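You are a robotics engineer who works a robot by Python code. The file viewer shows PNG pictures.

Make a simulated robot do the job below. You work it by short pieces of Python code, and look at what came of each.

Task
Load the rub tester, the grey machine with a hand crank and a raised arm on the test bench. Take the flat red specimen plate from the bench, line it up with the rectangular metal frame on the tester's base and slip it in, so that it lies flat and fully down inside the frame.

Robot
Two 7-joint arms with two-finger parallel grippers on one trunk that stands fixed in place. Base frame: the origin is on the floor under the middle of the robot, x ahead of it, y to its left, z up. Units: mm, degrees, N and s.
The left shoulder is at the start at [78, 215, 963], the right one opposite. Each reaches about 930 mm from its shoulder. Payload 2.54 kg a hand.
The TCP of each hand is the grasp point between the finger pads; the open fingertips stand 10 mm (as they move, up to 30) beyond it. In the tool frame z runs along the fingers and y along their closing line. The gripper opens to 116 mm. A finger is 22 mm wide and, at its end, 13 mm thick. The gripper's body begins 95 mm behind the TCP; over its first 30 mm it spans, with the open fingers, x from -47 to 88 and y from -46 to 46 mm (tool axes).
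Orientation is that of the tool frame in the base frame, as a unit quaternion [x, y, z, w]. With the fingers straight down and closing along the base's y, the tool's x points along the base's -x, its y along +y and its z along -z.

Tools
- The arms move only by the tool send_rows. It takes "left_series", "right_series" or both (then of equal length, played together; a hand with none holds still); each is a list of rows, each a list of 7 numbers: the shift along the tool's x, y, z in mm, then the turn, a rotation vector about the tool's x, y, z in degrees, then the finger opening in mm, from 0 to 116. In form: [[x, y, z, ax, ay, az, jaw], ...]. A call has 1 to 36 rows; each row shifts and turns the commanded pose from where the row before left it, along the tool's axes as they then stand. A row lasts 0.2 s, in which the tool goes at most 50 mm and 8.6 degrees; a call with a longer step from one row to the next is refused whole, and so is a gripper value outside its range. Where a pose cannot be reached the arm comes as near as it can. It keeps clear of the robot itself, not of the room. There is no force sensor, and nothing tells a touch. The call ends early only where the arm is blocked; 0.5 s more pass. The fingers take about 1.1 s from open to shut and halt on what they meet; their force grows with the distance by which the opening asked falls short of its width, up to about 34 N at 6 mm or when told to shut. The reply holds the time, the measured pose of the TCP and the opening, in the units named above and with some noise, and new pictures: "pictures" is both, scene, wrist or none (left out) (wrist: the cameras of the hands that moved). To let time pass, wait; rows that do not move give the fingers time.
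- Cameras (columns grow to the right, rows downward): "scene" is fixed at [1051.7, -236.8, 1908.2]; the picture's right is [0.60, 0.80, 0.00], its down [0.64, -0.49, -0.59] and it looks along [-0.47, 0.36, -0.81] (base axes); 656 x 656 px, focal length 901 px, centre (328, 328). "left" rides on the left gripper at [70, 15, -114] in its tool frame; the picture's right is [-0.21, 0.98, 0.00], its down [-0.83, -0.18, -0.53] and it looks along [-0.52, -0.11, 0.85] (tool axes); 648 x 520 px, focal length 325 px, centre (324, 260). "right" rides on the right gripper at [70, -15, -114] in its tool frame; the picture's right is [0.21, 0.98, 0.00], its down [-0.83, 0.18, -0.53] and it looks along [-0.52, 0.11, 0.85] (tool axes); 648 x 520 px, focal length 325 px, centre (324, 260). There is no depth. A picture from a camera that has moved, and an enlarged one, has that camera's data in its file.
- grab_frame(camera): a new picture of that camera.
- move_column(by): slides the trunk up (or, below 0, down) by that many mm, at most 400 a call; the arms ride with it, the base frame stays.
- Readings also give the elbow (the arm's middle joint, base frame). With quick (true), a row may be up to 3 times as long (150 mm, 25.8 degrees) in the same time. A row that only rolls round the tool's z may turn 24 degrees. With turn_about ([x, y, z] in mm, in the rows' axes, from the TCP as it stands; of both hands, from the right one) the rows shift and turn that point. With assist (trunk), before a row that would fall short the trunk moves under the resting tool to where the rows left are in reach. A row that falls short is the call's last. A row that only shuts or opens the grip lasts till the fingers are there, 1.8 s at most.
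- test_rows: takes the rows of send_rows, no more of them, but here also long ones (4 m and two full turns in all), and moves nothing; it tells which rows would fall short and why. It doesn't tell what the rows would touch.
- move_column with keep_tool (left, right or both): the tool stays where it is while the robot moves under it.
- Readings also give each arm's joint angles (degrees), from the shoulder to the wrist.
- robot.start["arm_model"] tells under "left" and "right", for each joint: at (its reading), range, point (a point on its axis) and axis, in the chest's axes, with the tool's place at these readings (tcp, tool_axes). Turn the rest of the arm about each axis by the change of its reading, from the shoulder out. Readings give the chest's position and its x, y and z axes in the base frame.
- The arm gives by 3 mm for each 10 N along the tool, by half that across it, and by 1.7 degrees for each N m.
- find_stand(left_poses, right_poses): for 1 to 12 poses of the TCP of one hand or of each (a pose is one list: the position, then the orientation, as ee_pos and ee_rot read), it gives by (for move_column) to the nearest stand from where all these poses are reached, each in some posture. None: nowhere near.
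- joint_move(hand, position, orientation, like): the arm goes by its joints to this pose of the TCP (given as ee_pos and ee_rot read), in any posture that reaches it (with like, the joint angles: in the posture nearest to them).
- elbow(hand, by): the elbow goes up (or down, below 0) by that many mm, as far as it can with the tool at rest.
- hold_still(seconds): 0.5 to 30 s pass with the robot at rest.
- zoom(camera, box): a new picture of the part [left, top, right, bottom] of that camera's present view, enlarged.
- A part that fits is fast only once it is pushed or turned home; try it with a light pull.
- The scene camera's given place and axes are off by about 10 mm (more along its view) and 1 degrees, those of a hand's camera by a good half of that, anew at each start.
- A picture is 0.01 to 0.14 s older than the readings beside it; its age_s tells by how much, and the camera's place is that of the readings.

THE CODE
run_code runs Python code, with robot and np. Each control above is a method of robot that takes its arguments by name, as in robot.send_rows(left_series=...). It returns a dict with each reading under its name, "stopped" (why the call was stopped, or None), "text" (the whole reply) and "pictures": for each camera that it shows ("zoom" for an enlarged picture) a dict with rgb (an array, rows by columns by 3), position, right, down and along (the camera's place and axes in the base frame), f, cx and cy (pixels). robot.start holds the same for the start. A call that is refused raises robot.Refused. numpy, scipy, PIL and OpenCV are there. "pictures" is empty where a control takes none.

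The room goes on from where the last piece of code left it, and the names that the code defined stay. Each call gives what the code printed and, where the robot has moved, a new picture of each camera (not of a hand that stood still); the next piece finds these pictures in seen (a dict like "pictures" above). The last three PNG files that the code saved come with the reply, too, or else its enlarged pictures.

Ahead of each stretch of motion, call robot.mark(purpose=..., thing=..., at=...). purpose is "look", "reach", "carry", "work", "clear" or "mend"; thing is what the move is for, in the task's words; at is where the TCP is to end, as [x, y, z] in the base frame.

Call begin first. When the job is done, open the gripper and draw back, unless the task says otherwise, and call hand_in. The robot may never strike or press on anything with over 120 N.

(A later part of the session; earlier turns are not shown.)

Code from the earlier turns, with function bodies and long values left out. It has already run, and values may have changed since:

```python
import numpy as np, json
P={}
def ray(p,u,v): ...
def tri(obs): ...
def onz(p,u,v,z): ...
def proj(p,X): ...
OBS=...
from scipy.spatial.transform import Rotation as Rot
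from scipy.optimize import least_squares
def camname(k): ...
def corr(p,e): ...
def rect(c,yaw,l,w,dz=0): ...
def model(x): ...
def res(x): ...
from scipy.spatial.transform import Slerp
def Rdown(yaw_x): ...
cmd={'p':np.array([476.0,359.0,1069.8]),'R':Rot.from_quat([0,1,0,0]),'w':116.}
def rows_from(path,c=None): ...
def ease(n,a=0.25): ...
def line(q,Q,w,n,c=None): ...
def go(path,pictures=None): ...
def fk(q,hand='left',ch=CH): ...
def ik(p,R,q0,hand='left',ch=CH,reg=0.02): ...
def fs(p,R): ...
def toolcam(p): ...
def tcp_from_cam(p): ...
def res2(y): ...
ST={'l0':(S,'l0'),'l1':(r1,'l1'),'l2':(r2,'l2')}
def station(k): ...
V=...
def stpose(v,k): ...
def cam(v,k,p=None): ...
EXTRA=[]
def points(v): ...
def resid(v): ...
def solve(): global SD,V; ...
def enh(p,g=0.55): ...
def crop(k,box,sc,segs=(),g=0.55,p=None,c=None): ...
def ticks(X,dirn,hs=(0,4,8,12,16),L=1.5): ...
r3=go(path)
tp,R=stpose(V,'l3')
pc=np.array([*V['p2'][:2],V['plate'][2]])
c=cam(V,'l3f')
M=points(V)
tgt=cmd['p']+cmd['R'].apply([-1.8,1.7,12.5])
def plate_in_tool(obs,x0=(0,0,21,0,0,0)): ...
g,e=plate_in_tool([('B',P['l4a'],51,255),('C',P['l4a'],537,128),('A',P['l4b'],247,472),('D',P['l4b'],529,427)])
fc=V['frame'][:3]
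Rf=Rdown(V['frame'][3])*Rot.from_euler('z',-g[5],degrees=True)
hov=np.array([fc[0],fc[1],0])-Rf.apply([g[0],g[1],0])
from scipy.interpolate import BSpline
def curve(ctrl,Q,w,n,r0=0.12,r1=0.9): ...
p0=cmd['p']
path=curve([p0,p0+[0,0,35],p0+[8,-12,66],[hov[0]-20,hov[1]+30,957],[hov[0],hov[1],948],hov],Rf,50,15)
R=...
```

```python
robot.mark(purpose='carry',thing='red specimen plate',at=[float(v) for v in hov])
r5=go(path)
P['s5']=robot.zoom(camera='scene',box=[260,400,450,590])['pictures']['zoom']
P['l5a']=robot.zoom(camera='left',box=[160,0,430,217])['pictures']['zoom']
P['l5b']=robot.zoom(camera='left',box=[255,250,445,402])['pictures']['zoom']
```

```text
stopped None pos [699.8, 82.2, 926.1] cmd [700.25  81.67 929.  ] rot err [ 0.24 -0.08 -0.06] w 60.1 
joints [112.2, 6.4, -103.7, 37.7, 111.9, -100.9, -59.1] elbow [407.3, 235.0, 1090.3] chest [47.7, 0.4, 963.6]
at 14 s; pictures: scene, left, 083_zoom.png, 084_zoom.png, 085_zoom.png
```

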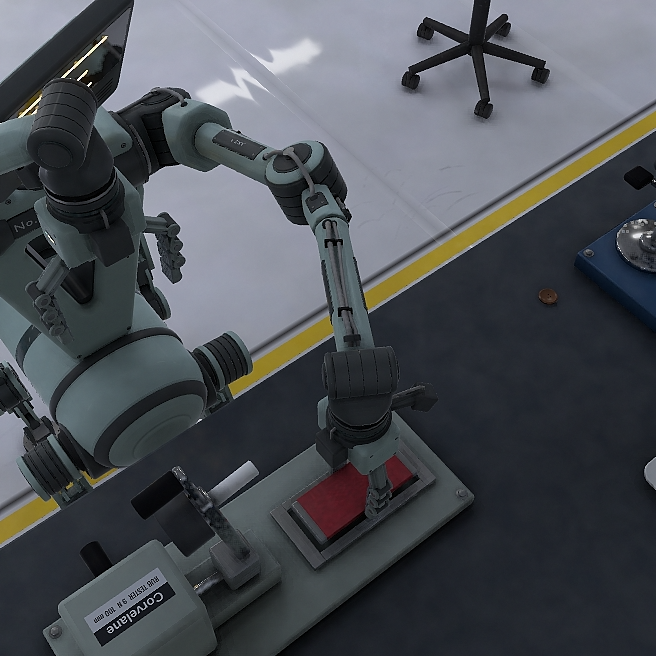

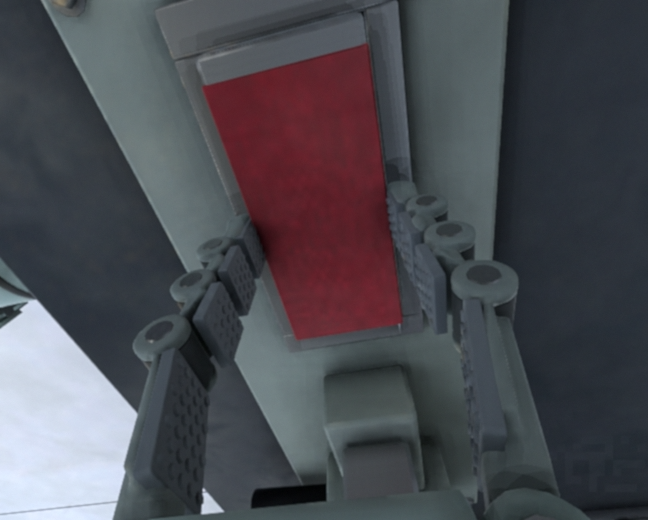

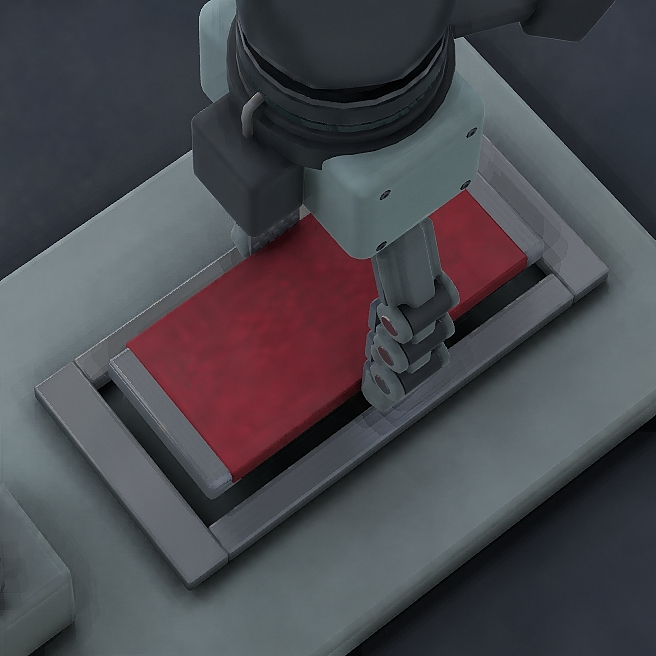

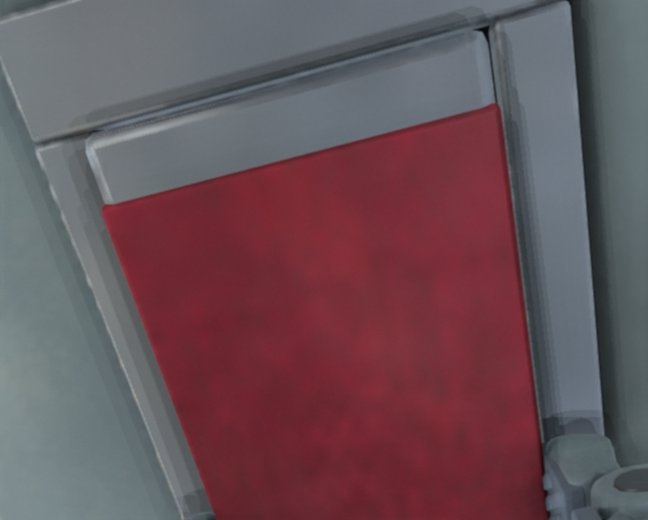

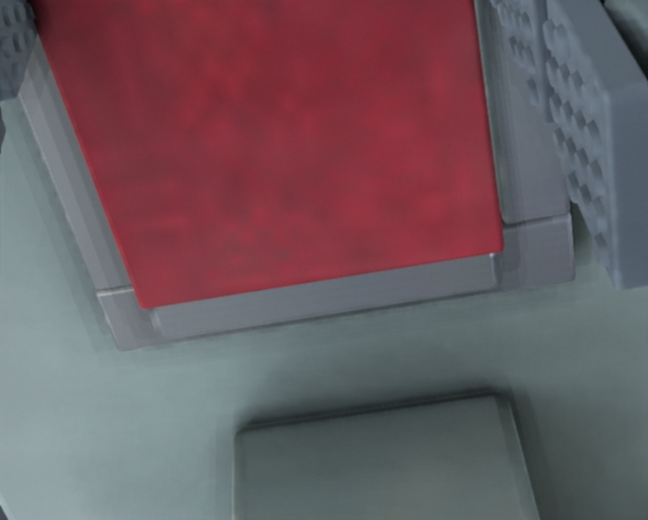

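```python
P['l5']=seen['left'];ST['l5']=(r5,'l5');V['stl5']=np.zeros(6)
print(tcp_from_cam(P['l5'])[0])
P['l5c']=robot.zoom(camera='left',box=[140,0,260,96])['pictures']['zoom']
P['l5d']=robot.zoom(camera='left',box=[320,0,440,96])['pictures']['zoom']
P['r5']=robot.zoom(camera='right',box=[300,235,465,365])['pictures']['zoom']
for k,o in dict(J2=[('l5a',35,145)],I3=[('l5a',493,22)],J1=[('l5b',96,293),('s5',74,360)],J4=[('l5b',571,214),('s5',228,554)],I4=[('l5b',505,226),('s5',210,527)],
   F1=[('l5b',119,350),('s5',35,390)],F4=[('l5b',574,280),('s5',191,583)],F3=[('s5',608,272)]).items(): OBS[k]+=o
HELD={'5':[('B','l5a',104,207),('C','l5a',495,104),('A','l5b',141,308),('D','l5b',499,250),('A','s5',126,345),('D','s5',232,473),('C','s5',527,259)]}
V['h5']=np.array([700,81,905,0,0,90.])
LOC={'A':(-1,1),'B':(1,1),'C':(1,-1),'D':(-1,-1)}
def heldpt(v,h,a,b,c=0):
    z=v['h'+h];return z[:3]+Rot.from_euler('xyz',z[3:],degrees=True).apply([a,b,c])
def held(v):
    r=[]
    for h,L in HELD.items():
        for n,k,a,b in L: r+=list((proj(cam(v,k),heldpt(v,h,LOC[n][0]*v['plate'][4]/2,LOC[n][1]*v['plate'][5]/2))-[a,b])/2)
    return r
EXTRA[:]=[held]
solve()
print('plate - frame',V['h5'][:3]-V['frame'][:3],V['h5'][3:5],V['h5'][5]-V['frame'][3])
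print(plate_in_tool([(n,P[k],a,b) for n,k,a,b in HELD['5'] if k[0]=='l']))
```

```text
[700.2   81.87 927.44]
cost 57.2 269 max 3.8
s [ 3.62 -0.13 -0.91 -0.8   0.32  0.53] +- [3.47 3.87 3.09 0.18 0.16 0.13]
l [ 1.4   3.05  4.79 -0.01 -0.24  0.21] +- [0.31 0.6  1.1  0.12 0.11 0.07]
r [ 0.41 -1.96 -7.23  0.54  0.7   0.52] +- [1.44 1.94 1.61 0.2  0.15 0.1 ]
plate [561.82 364.54 869.54  63.26 131.94  60.28] +- [0.4  0.45 1.27 0.13 0.33 0.19]
frame [700.23  80.18 884.89  89.96 189.77  89.59 156.03  66.41] +- [0.49 0.65 1.28 0.11 0.57 0.31 0.45 0.32]
p2 [570.35 269.37  61.63] +- [0.37 0.44 0.11]
pad [21.96 11.02 -0.02] +- [0.32 0.11 0.29]
f116 [10.16  1.22] +- [0.95 0.23]
f72 [26.13  1.55] +- [1.01 0.19]
peg [ 699.47  -49.98 1119.99] +- [1.33 1.23 1.8 ]
scr [777.4  188.55 879.7 ] +- [1.06 0.94 1.71]
scr2 [621.89 188.14 880.73] +- [0.65 0.71 1.53]
btn [619.04 507.73 860.71] +- [1.04 2.12 2.32]
stl0 [-0.04  0.63  0.64 -0.   -0.06  0.08] +- [0.54 0.5  0.52 0.09 0.09 0.08]
stl1 [ 0.11  0.23  0.01  0.02 -0.    0.06] +- [0.41 0.42 0.45 0.1  0.1  0.09]
stl2 [ 0.18 -2.26 -0.41  0.02 -0.01 -0.07] +- [0.37 0.42 0.44 0.09 0.1  0.08]
stl3 [-0.14  1.28 -0.68  0.07  0.04  0.01] +- [0.34 0.34 0.38 0.1  0.1  0.08]
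stl5 [-0.02  0.1   0.36 -0.01 -0.01 -0.02] +- [0.47 0.5  0.42 0.09 0.1  0.08]
h5 [699.59  81.29 904.28   0.06   0.22  89.91] +- [0.5  0.66 1.32 0.6  0.43 0.17]
plate - frame [-0.64  1.1  19.39] [0.06 0.22] -0.05350179895036433
(array([-1.01, -0.34, 22.69,  0.31, -0.42,  0.23]), array([-0.27, -0.59, -0.09,  0.78, -0.34, -0.1 ,  0.72, -0.15]))
at 14 s; pictures: 087_zoom.png, 088_zoom.png, 089_zoom.png
```

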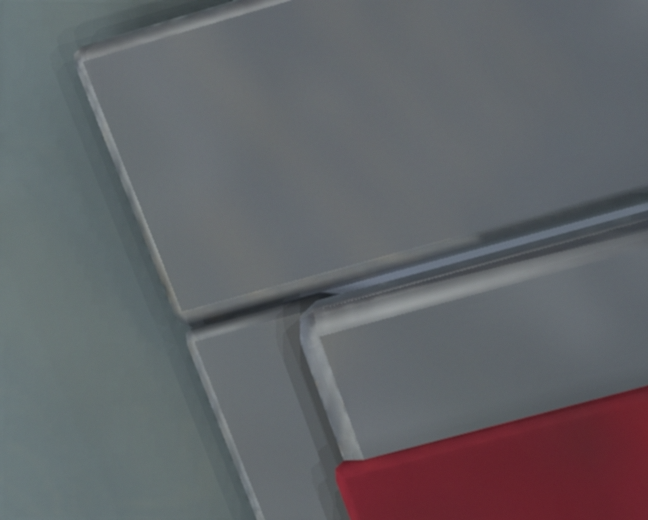

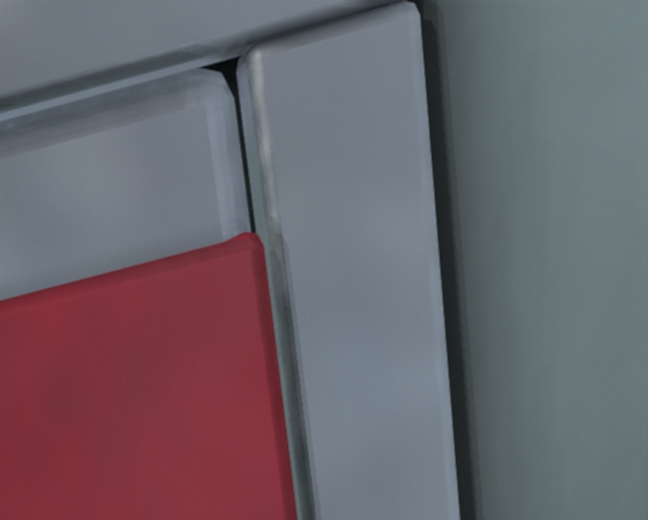

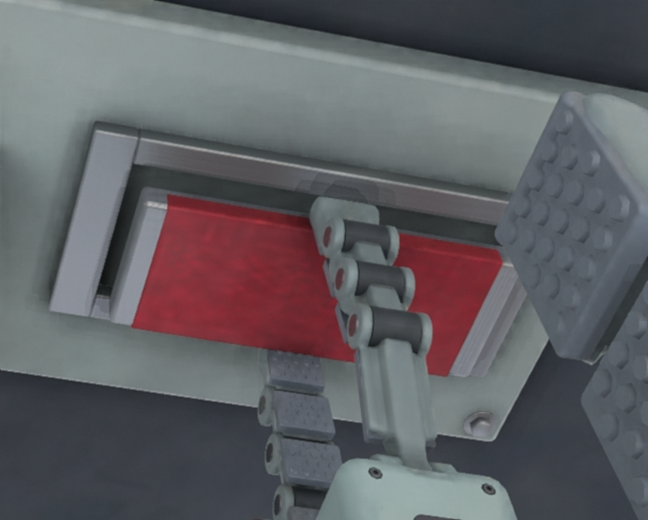

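```python
p0=cmd['p'].copy();tgt=p0+[0.6,-1.1,-13.2]
robot.mark(purpose='carry',thing='red specimen plate',at=[float(v) for v in tgt])
path=[(p0+[0.6*a,-1.1*a,-d],cmd['R'],50) for a,d in ((.6,2),(1,5.5),(1,9),(1,11.7),(1,13.2))]
r6=go(path)
P['s6']=robot.zoom(camera='scene',box=[260,400,450,590])['pictures']['zoom']
P['l6a']=robot.zoom(camera='left',box=[140,0,430,233])['pictures']['zoom']
P['r6']=robot.zoom(camera='right',box=[300,235,465,365])['pictures']['zoom']
```

```text
stopped None pos [701.9, 80.5, 916.7] cmd [700.85  80.57 915.8 ] rot err [ 0.16 -0.16 -0.06] w 60.1 
joints [111.3, 7.0, -103.5, 39.0, 111.4, -99.9, -58.4] elbow [402.3, 236.9, 1086.5] chest [47.5, 0.5, 963.6]
at 15 s; pictures: scene, left, 091_zoom.png, 092_zoom.png, 093_zoom.png
```

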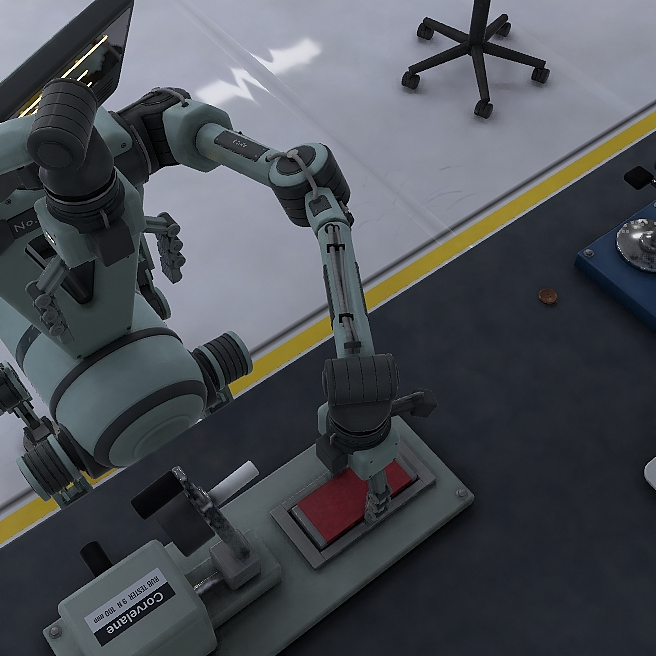

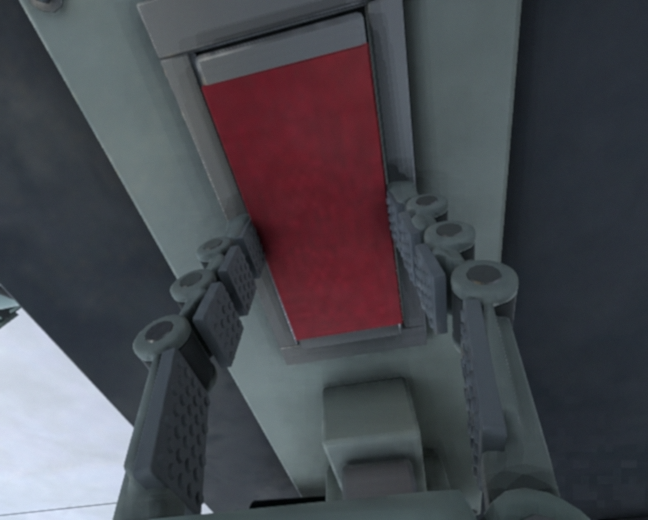

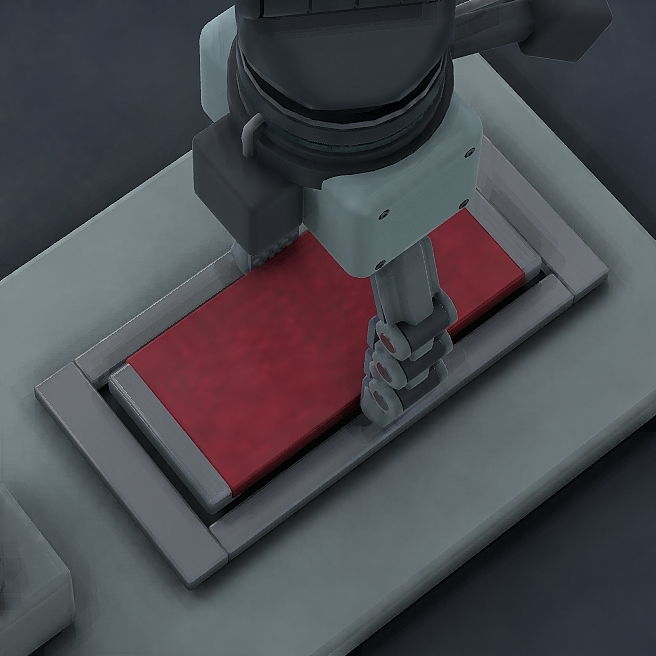

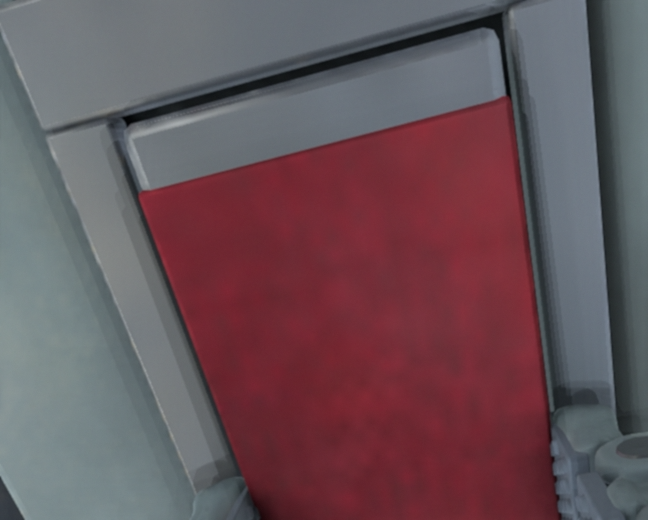

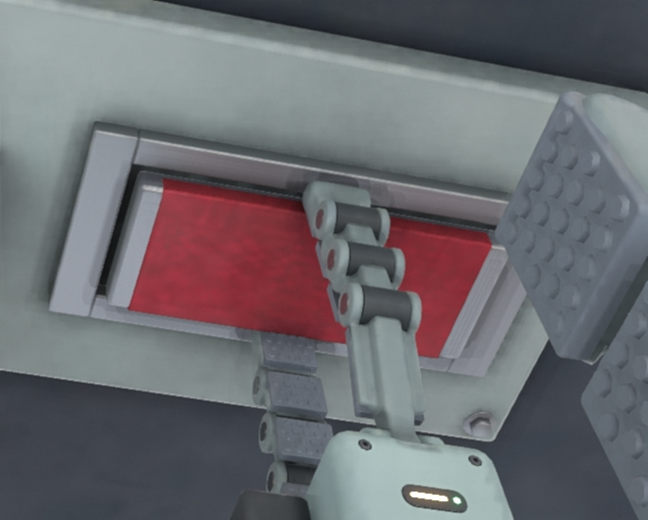

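```python
P['l6']=seen['left'];ST['l6']=(r6,'l6');V['stl6']=np.zeros(6)
print(tcp_from_cam(P['l6'])[0])
P['l6b']=robot.zoom(camera='left',box=[255,250,445,402])['pictures']['zoom']
for k,o in dict(J2=[('l6a',46,134)],I2=[('l6a',120,119)],I3=[('l6a',507,9)]).items(): OBS[k]+=o
HELD['6']=[('B','l6a',139,193),('C','l6a',507,97),('A','s6',127,361),('D','s6',231,490),('C','s6',525,274),('A','r6',163,181),('D','r6',130,309),('B','r6',491,243),('C','r6',440,357)]
HELD['5']+=[('A','r5',168,198),('D','r5',133,328),('B','r5',502,260),('C','r5',449,376)]
V['h6']=V['h5']-[0,0,12,0,0,0]
solve()
for h in '56': print('plate - frame',V['h'+h][:3]-V['frame'][:3],V['h'+h][3:5],V['h'+h][5]-V['frame'][3])
```

```text
[700.36  81.59 916.85]
cost 76.1 307 max 3.6
s [ 2.7  -0.44 -2.37 -0.82  0.36  0.48] +- [3.38 3.75 2.73 0.18 0.16 0.13]
l [ 1.32  3.04  4.62 -0.   -0.21  0.2 ] +- [0.3  0.59 1.09 0.11 0.11 0.07]
r [-0.47 -0.83 -7.73  0.66  0.72  0.5 ] +- [1.33 1.87 1.49 0.19 0.15 0.09]
plate [561.91 364.55 869.33  63.28 132.15  60.46] +- [0.39 0.45 1.25 0.13 0.29 0.17]
frame [700.62  79.79 884.73  89.97 190.03  89.76 156.22  66.22] +- [0.4  0.56 1.26 0.1  0.52 0.29 0.4  0.28]
p2 [570.49 269.27  61.65] +- [0.35 0.43 0.11]
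pad [21.99 11.04  0.07] +- [0.32 0.11 0.29]
f116 [10.25  1.24] +- [0.95 0.23]
f72 [26.27  1.54] +- [1.01 0.19]
peg [ 699.81  -50.67 1120.48] +- [1.28 1.14 1.76]
scr [777.81 188.33 879.48] +- [1.01 0.9  1.68]
scr2 [622.11 187.9  880.56] +- [0.62 0.68 1.51]
btn [619.13 508.01 860.39] +- [1.02 2.12 2.31]
stl0 [-0.05  0.57  0.77 -0.02 -0.07  0.07] +- [0.54 0.49 0.51 0.09 0.09 0.08]
stl1 [ 0.14  0.23  0.07  0.02 -0.    0.06] +- [0.41 0.41 0.45 0.1  0.1  0.09]
stl2 [ 0.25 -2.19 -0.44  0.03 -0.02 -0.06] +- [0.37 0.42 0.44 0.09 0.1  0.08]
stl3 [-0.02  1.18 -0.73  0.07  0.03  0.01] +- [0.32 0.33 0.37 0.09 0.1  0.08]
stl5 [ 0.28 -0.27  0.33 -0.02 -0.03 -0.02] +- [0.39 0.4  0.39 0.09 0.09 0.08]
h5 [699.86  80.94 904.41  -0.67  -0.02  89.94] +- [0.42 0.57 1.26 0.52 0.3  0.15]
stl6 [-0.52  0.49 -0.12  0.01  0.   -0.  ] +- [0.39 0.4  0.49 0.1  0.1  0.09]
h6 [700.38  80.43 893.31  -1.5   -0.67  89.97] +- [0.45 0.58 1.33 0.92 0.43 0.2 ]
plate - frame [-0.76  1.15 19.68] [-0.67 -0.02] -0.02993657596061894
plate - frame [-0.24  0.63  8.58] [-1.5  -0.67] -0.005365050281710637
at 15 s; pictures: 095_zoom.png
```

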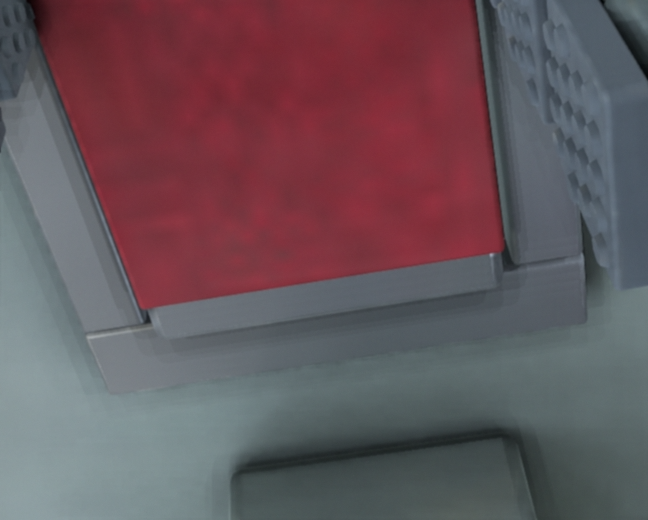

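```python
p0=cmd['p'].copy();tgt=p0+[0,-0.3,-3.0]
robot.mark(purpose='carry',thing='red specimen plate',at=[float(v) for v in tgt])
r7=go([(p0+[0,-0.2,-1.8],cmd['R'],50),(tgt,cmd['R'],50)])
P['s7']=robot.zoom(camera='scene',box=[260,400,450,590])['pictures']['zoom']
robot.mark(purpose='clear',thing='red specimen plate',at=[float(v) for v in tgt])
r8=go([(tgt,cmd['R'],76)])
P['s8']=robot.zoom(camera='scene',box=[260,400,450,590])['pictures']['zoom']
P['r8']=robot.zoom(camera='right',box=[300,235,465,365])['pictures']['zoom']
```

```text
stopped None pos [701.9, 80.2, 916.6] cmd [700.85  80.27 912.8 ] rot err [ 0.08 -0.08 -0.06] w 60.1 
joints [111.2, 7.0, -103.4, 39.0, 111.4, -99.8, -58.5] elbow [405.9, 235.1, 1084.2] chest [47.2, 0.4, 963.8]
stopped None pos [699.6, 80.9, 913.6] cmd [700.85  80.27 912.8 ] rot err [ 0.    0.   -0.06] w 76.3 
joints [111.1, 7.3, -103.4, 39.5, 111.4, -99.5, -58.2] elbow [408.0, 239.1, 1083.0] chest [47.3, 0.3, 963.6]
at 17 s; pictures: scene, left, 097_zoom.png, 099_zoom.png, 100_zoom.png
```

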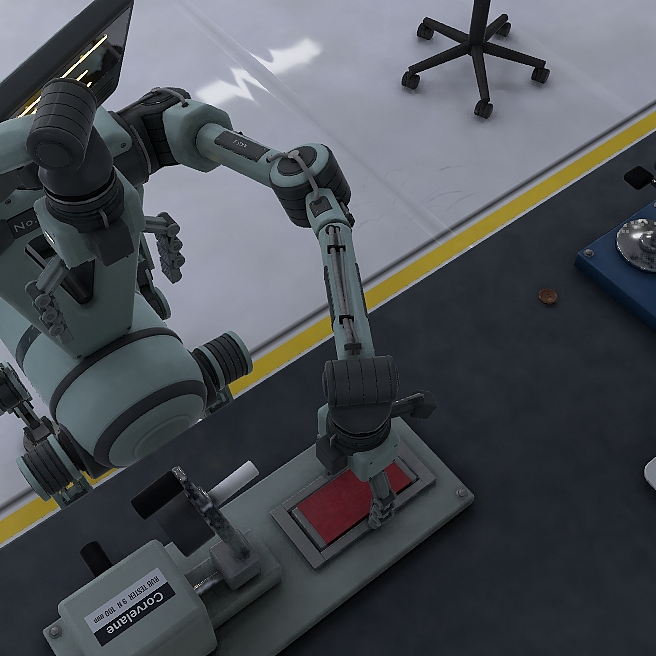

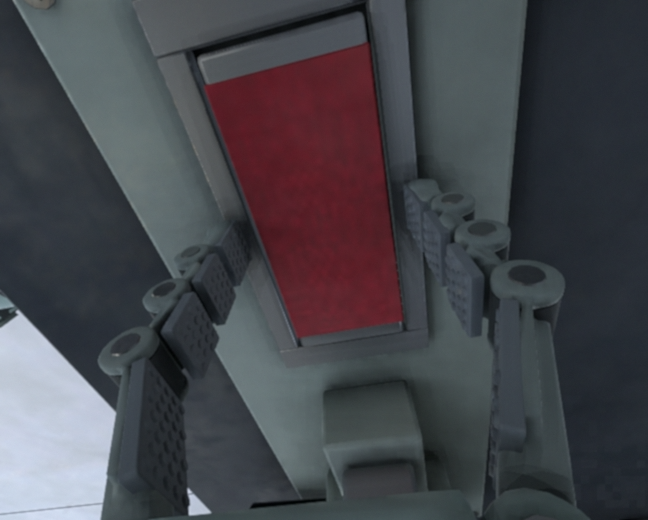

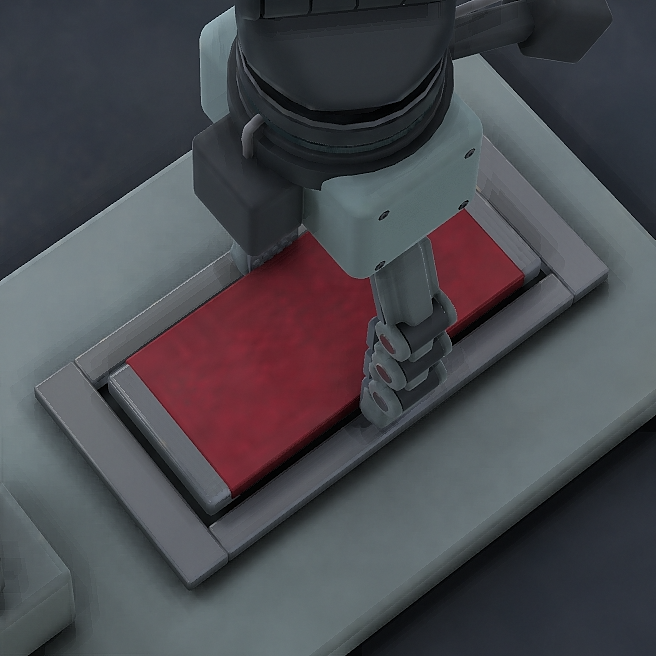

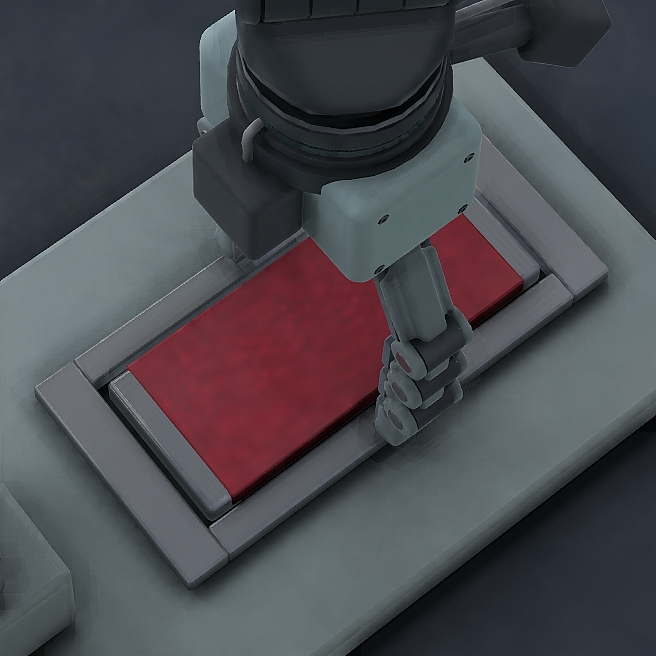

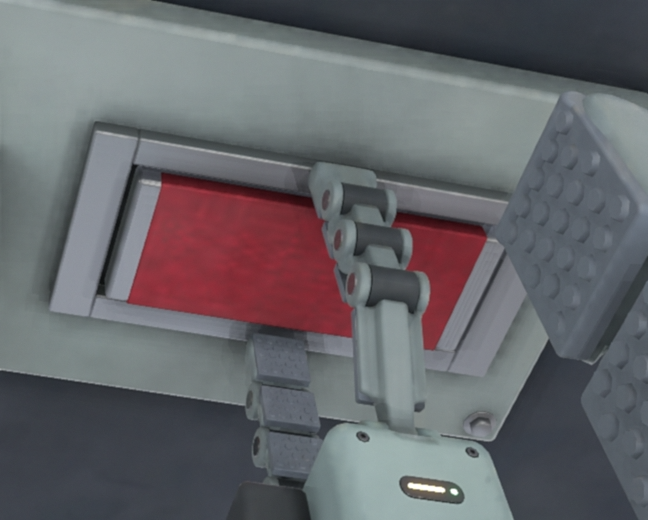

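```python
P['l8']=seen['left'];ST['l8']=(r8,'l8');V['stl8']=np.zeros(6)
P['l8a']=robot.zoom(camera='left',box=[140,0,430,233])['pictures']['zoom']
P['l8b']=robot.zoom(camera='left',box=[255,250,445,402])['pictures']['zoom']
```

```text
at 17 s; pictures: 102_zoom.png, 103_zoom.png
```

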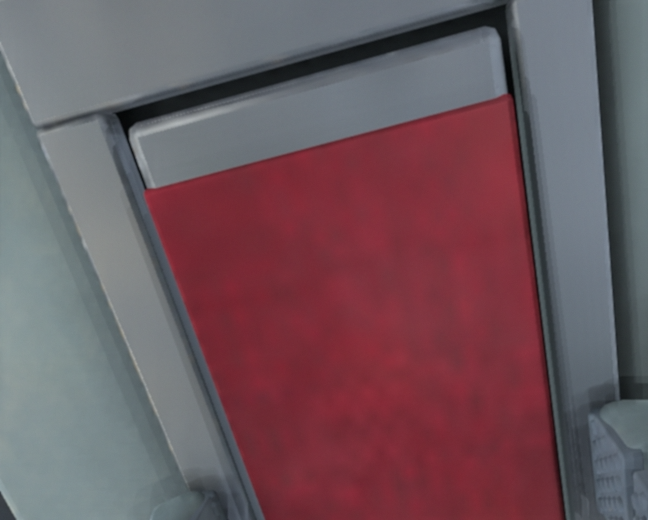

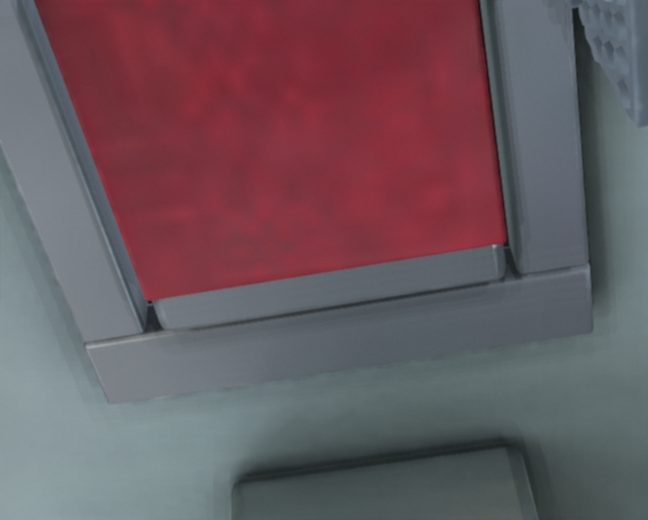

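```python
for k,o in dict(J2=[('l8a',37,128)],I2=[('l8a',113,113)],J1=[('l8b',84,345)],I1=[('l8b',144,334)],J4=[('l8b',589,264)],I4=[('l8b',520,275)],F1=[('l8b',109,404)],F4=[('l8b',592,333)]).items(): OBS[k]+=o
HELD['8']=[('B','l8a',146,190),('C','l8a',509,94),('A','l8b',146,301),('D','l8b',505,244),('A','s8',128,369),('D','s8',231,497),('C','s8',523,280),('A','r8',162,175),('D','r8',128,302),('B','r8',486,235),('C','r8',436,350)]
V['h8']=V['h6']-[0,0,4,0,0,0]
import io,contextlib
with contextlib.redirect_stdout(io.StringIO()): solve()
d=V['h8'][:3]-V['frame'][:3];print('plate - frame',d,'tilt',V['h8'][3:5],'yaw',V['h8'][5]-V['frame'][3])
if d[2]<6.5 and np.abs(V['h8'][3:5]).max()<1.5:
    p0=cmd['p'].copy();end=p0+[-45,60,115]
    path=curve([p0,p0+[0,0,45],p0+[-10,12,95],end],cmd['R'],76,8)
    path=[(p,R,w) for (p,R,_),w in zip(path,[76,82,90,98,106,112,116,116])]
    t=robot.test_rows(left_series=rows_from(path))['text'];print(t)
    if t.startswith('every row'):
        robot.mark(purpose='clear',thing='red specimen plate',at=[float(v) for v in end])
        r9=go(path)
        P['s9']=robot.zoom(camera='scene',box=[260,400,450,590])['pictures']['zoom']
        P['r9']=robot.zoom(camera='right',box=[300,235,465,365])['pictures']['zoom']
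```

```text
plate - frame [0.16 0.14 4.15] tilt [-0.86  0.03] yaw 0.23273340454430524
every row is in reach
stopped None pos [655.7, 140.5, 1029.2] cmd [ 655.85  140.27 1027.8 ] rot err [-0.16 -0.16 -0.06] w 115.7 
joints [122.2, 14.6, -102.5, 43.8, 114.7, -109.4, -59.8] elbow [369.8, 285.1, 1142.3] chest [47.6, 0.4, 962.8]
at 19 s; pictures: scene, left, 106_zoom.png, 107_zoom.png
```

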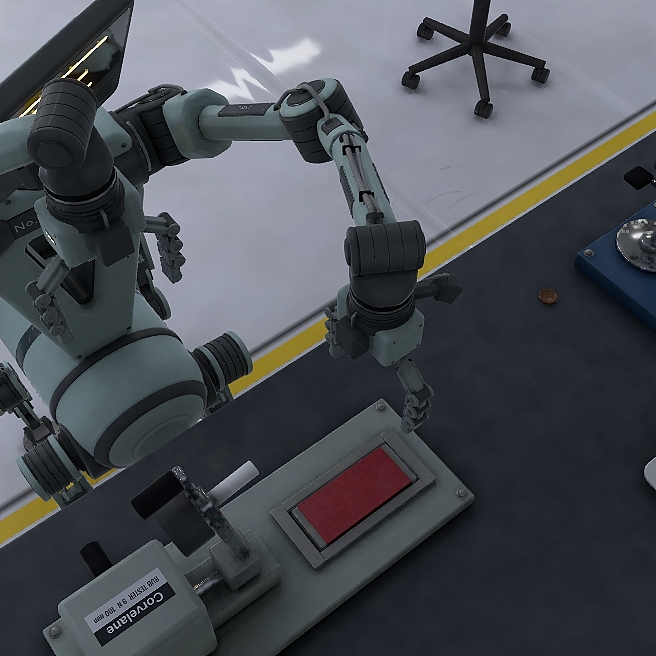

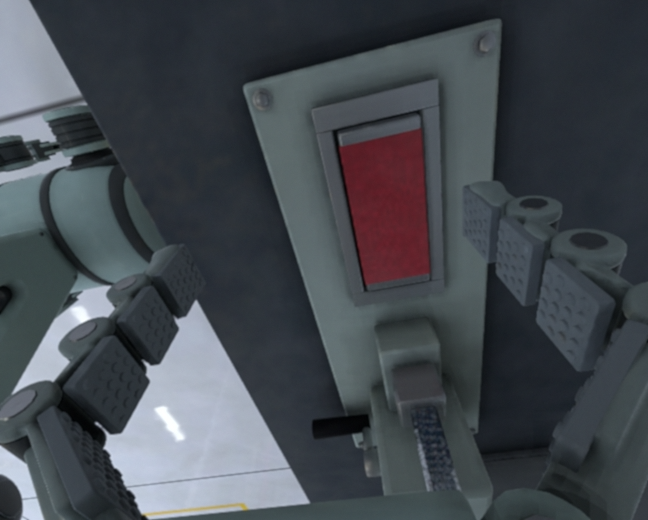

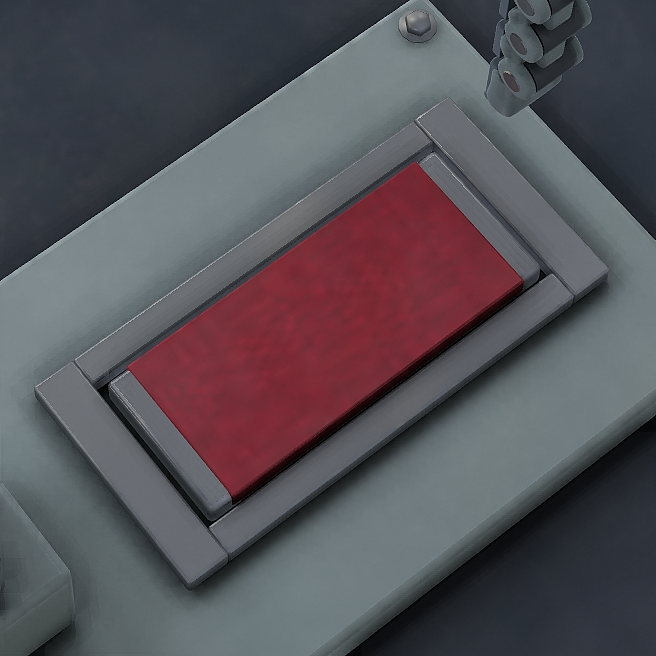

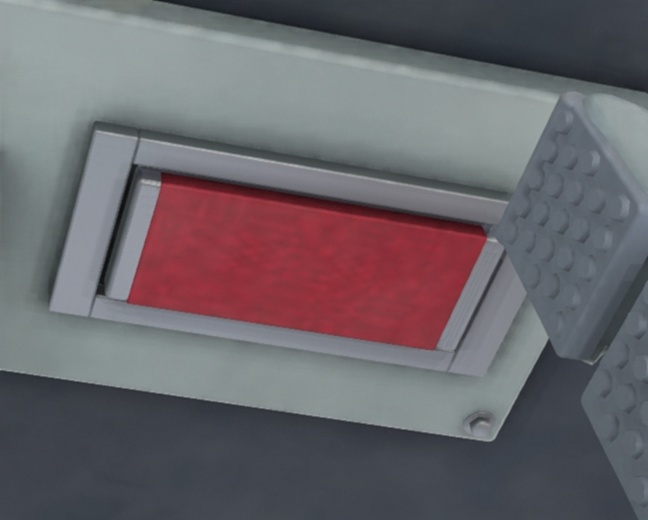

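Request:
hand_in()

```text
Handed in.
```

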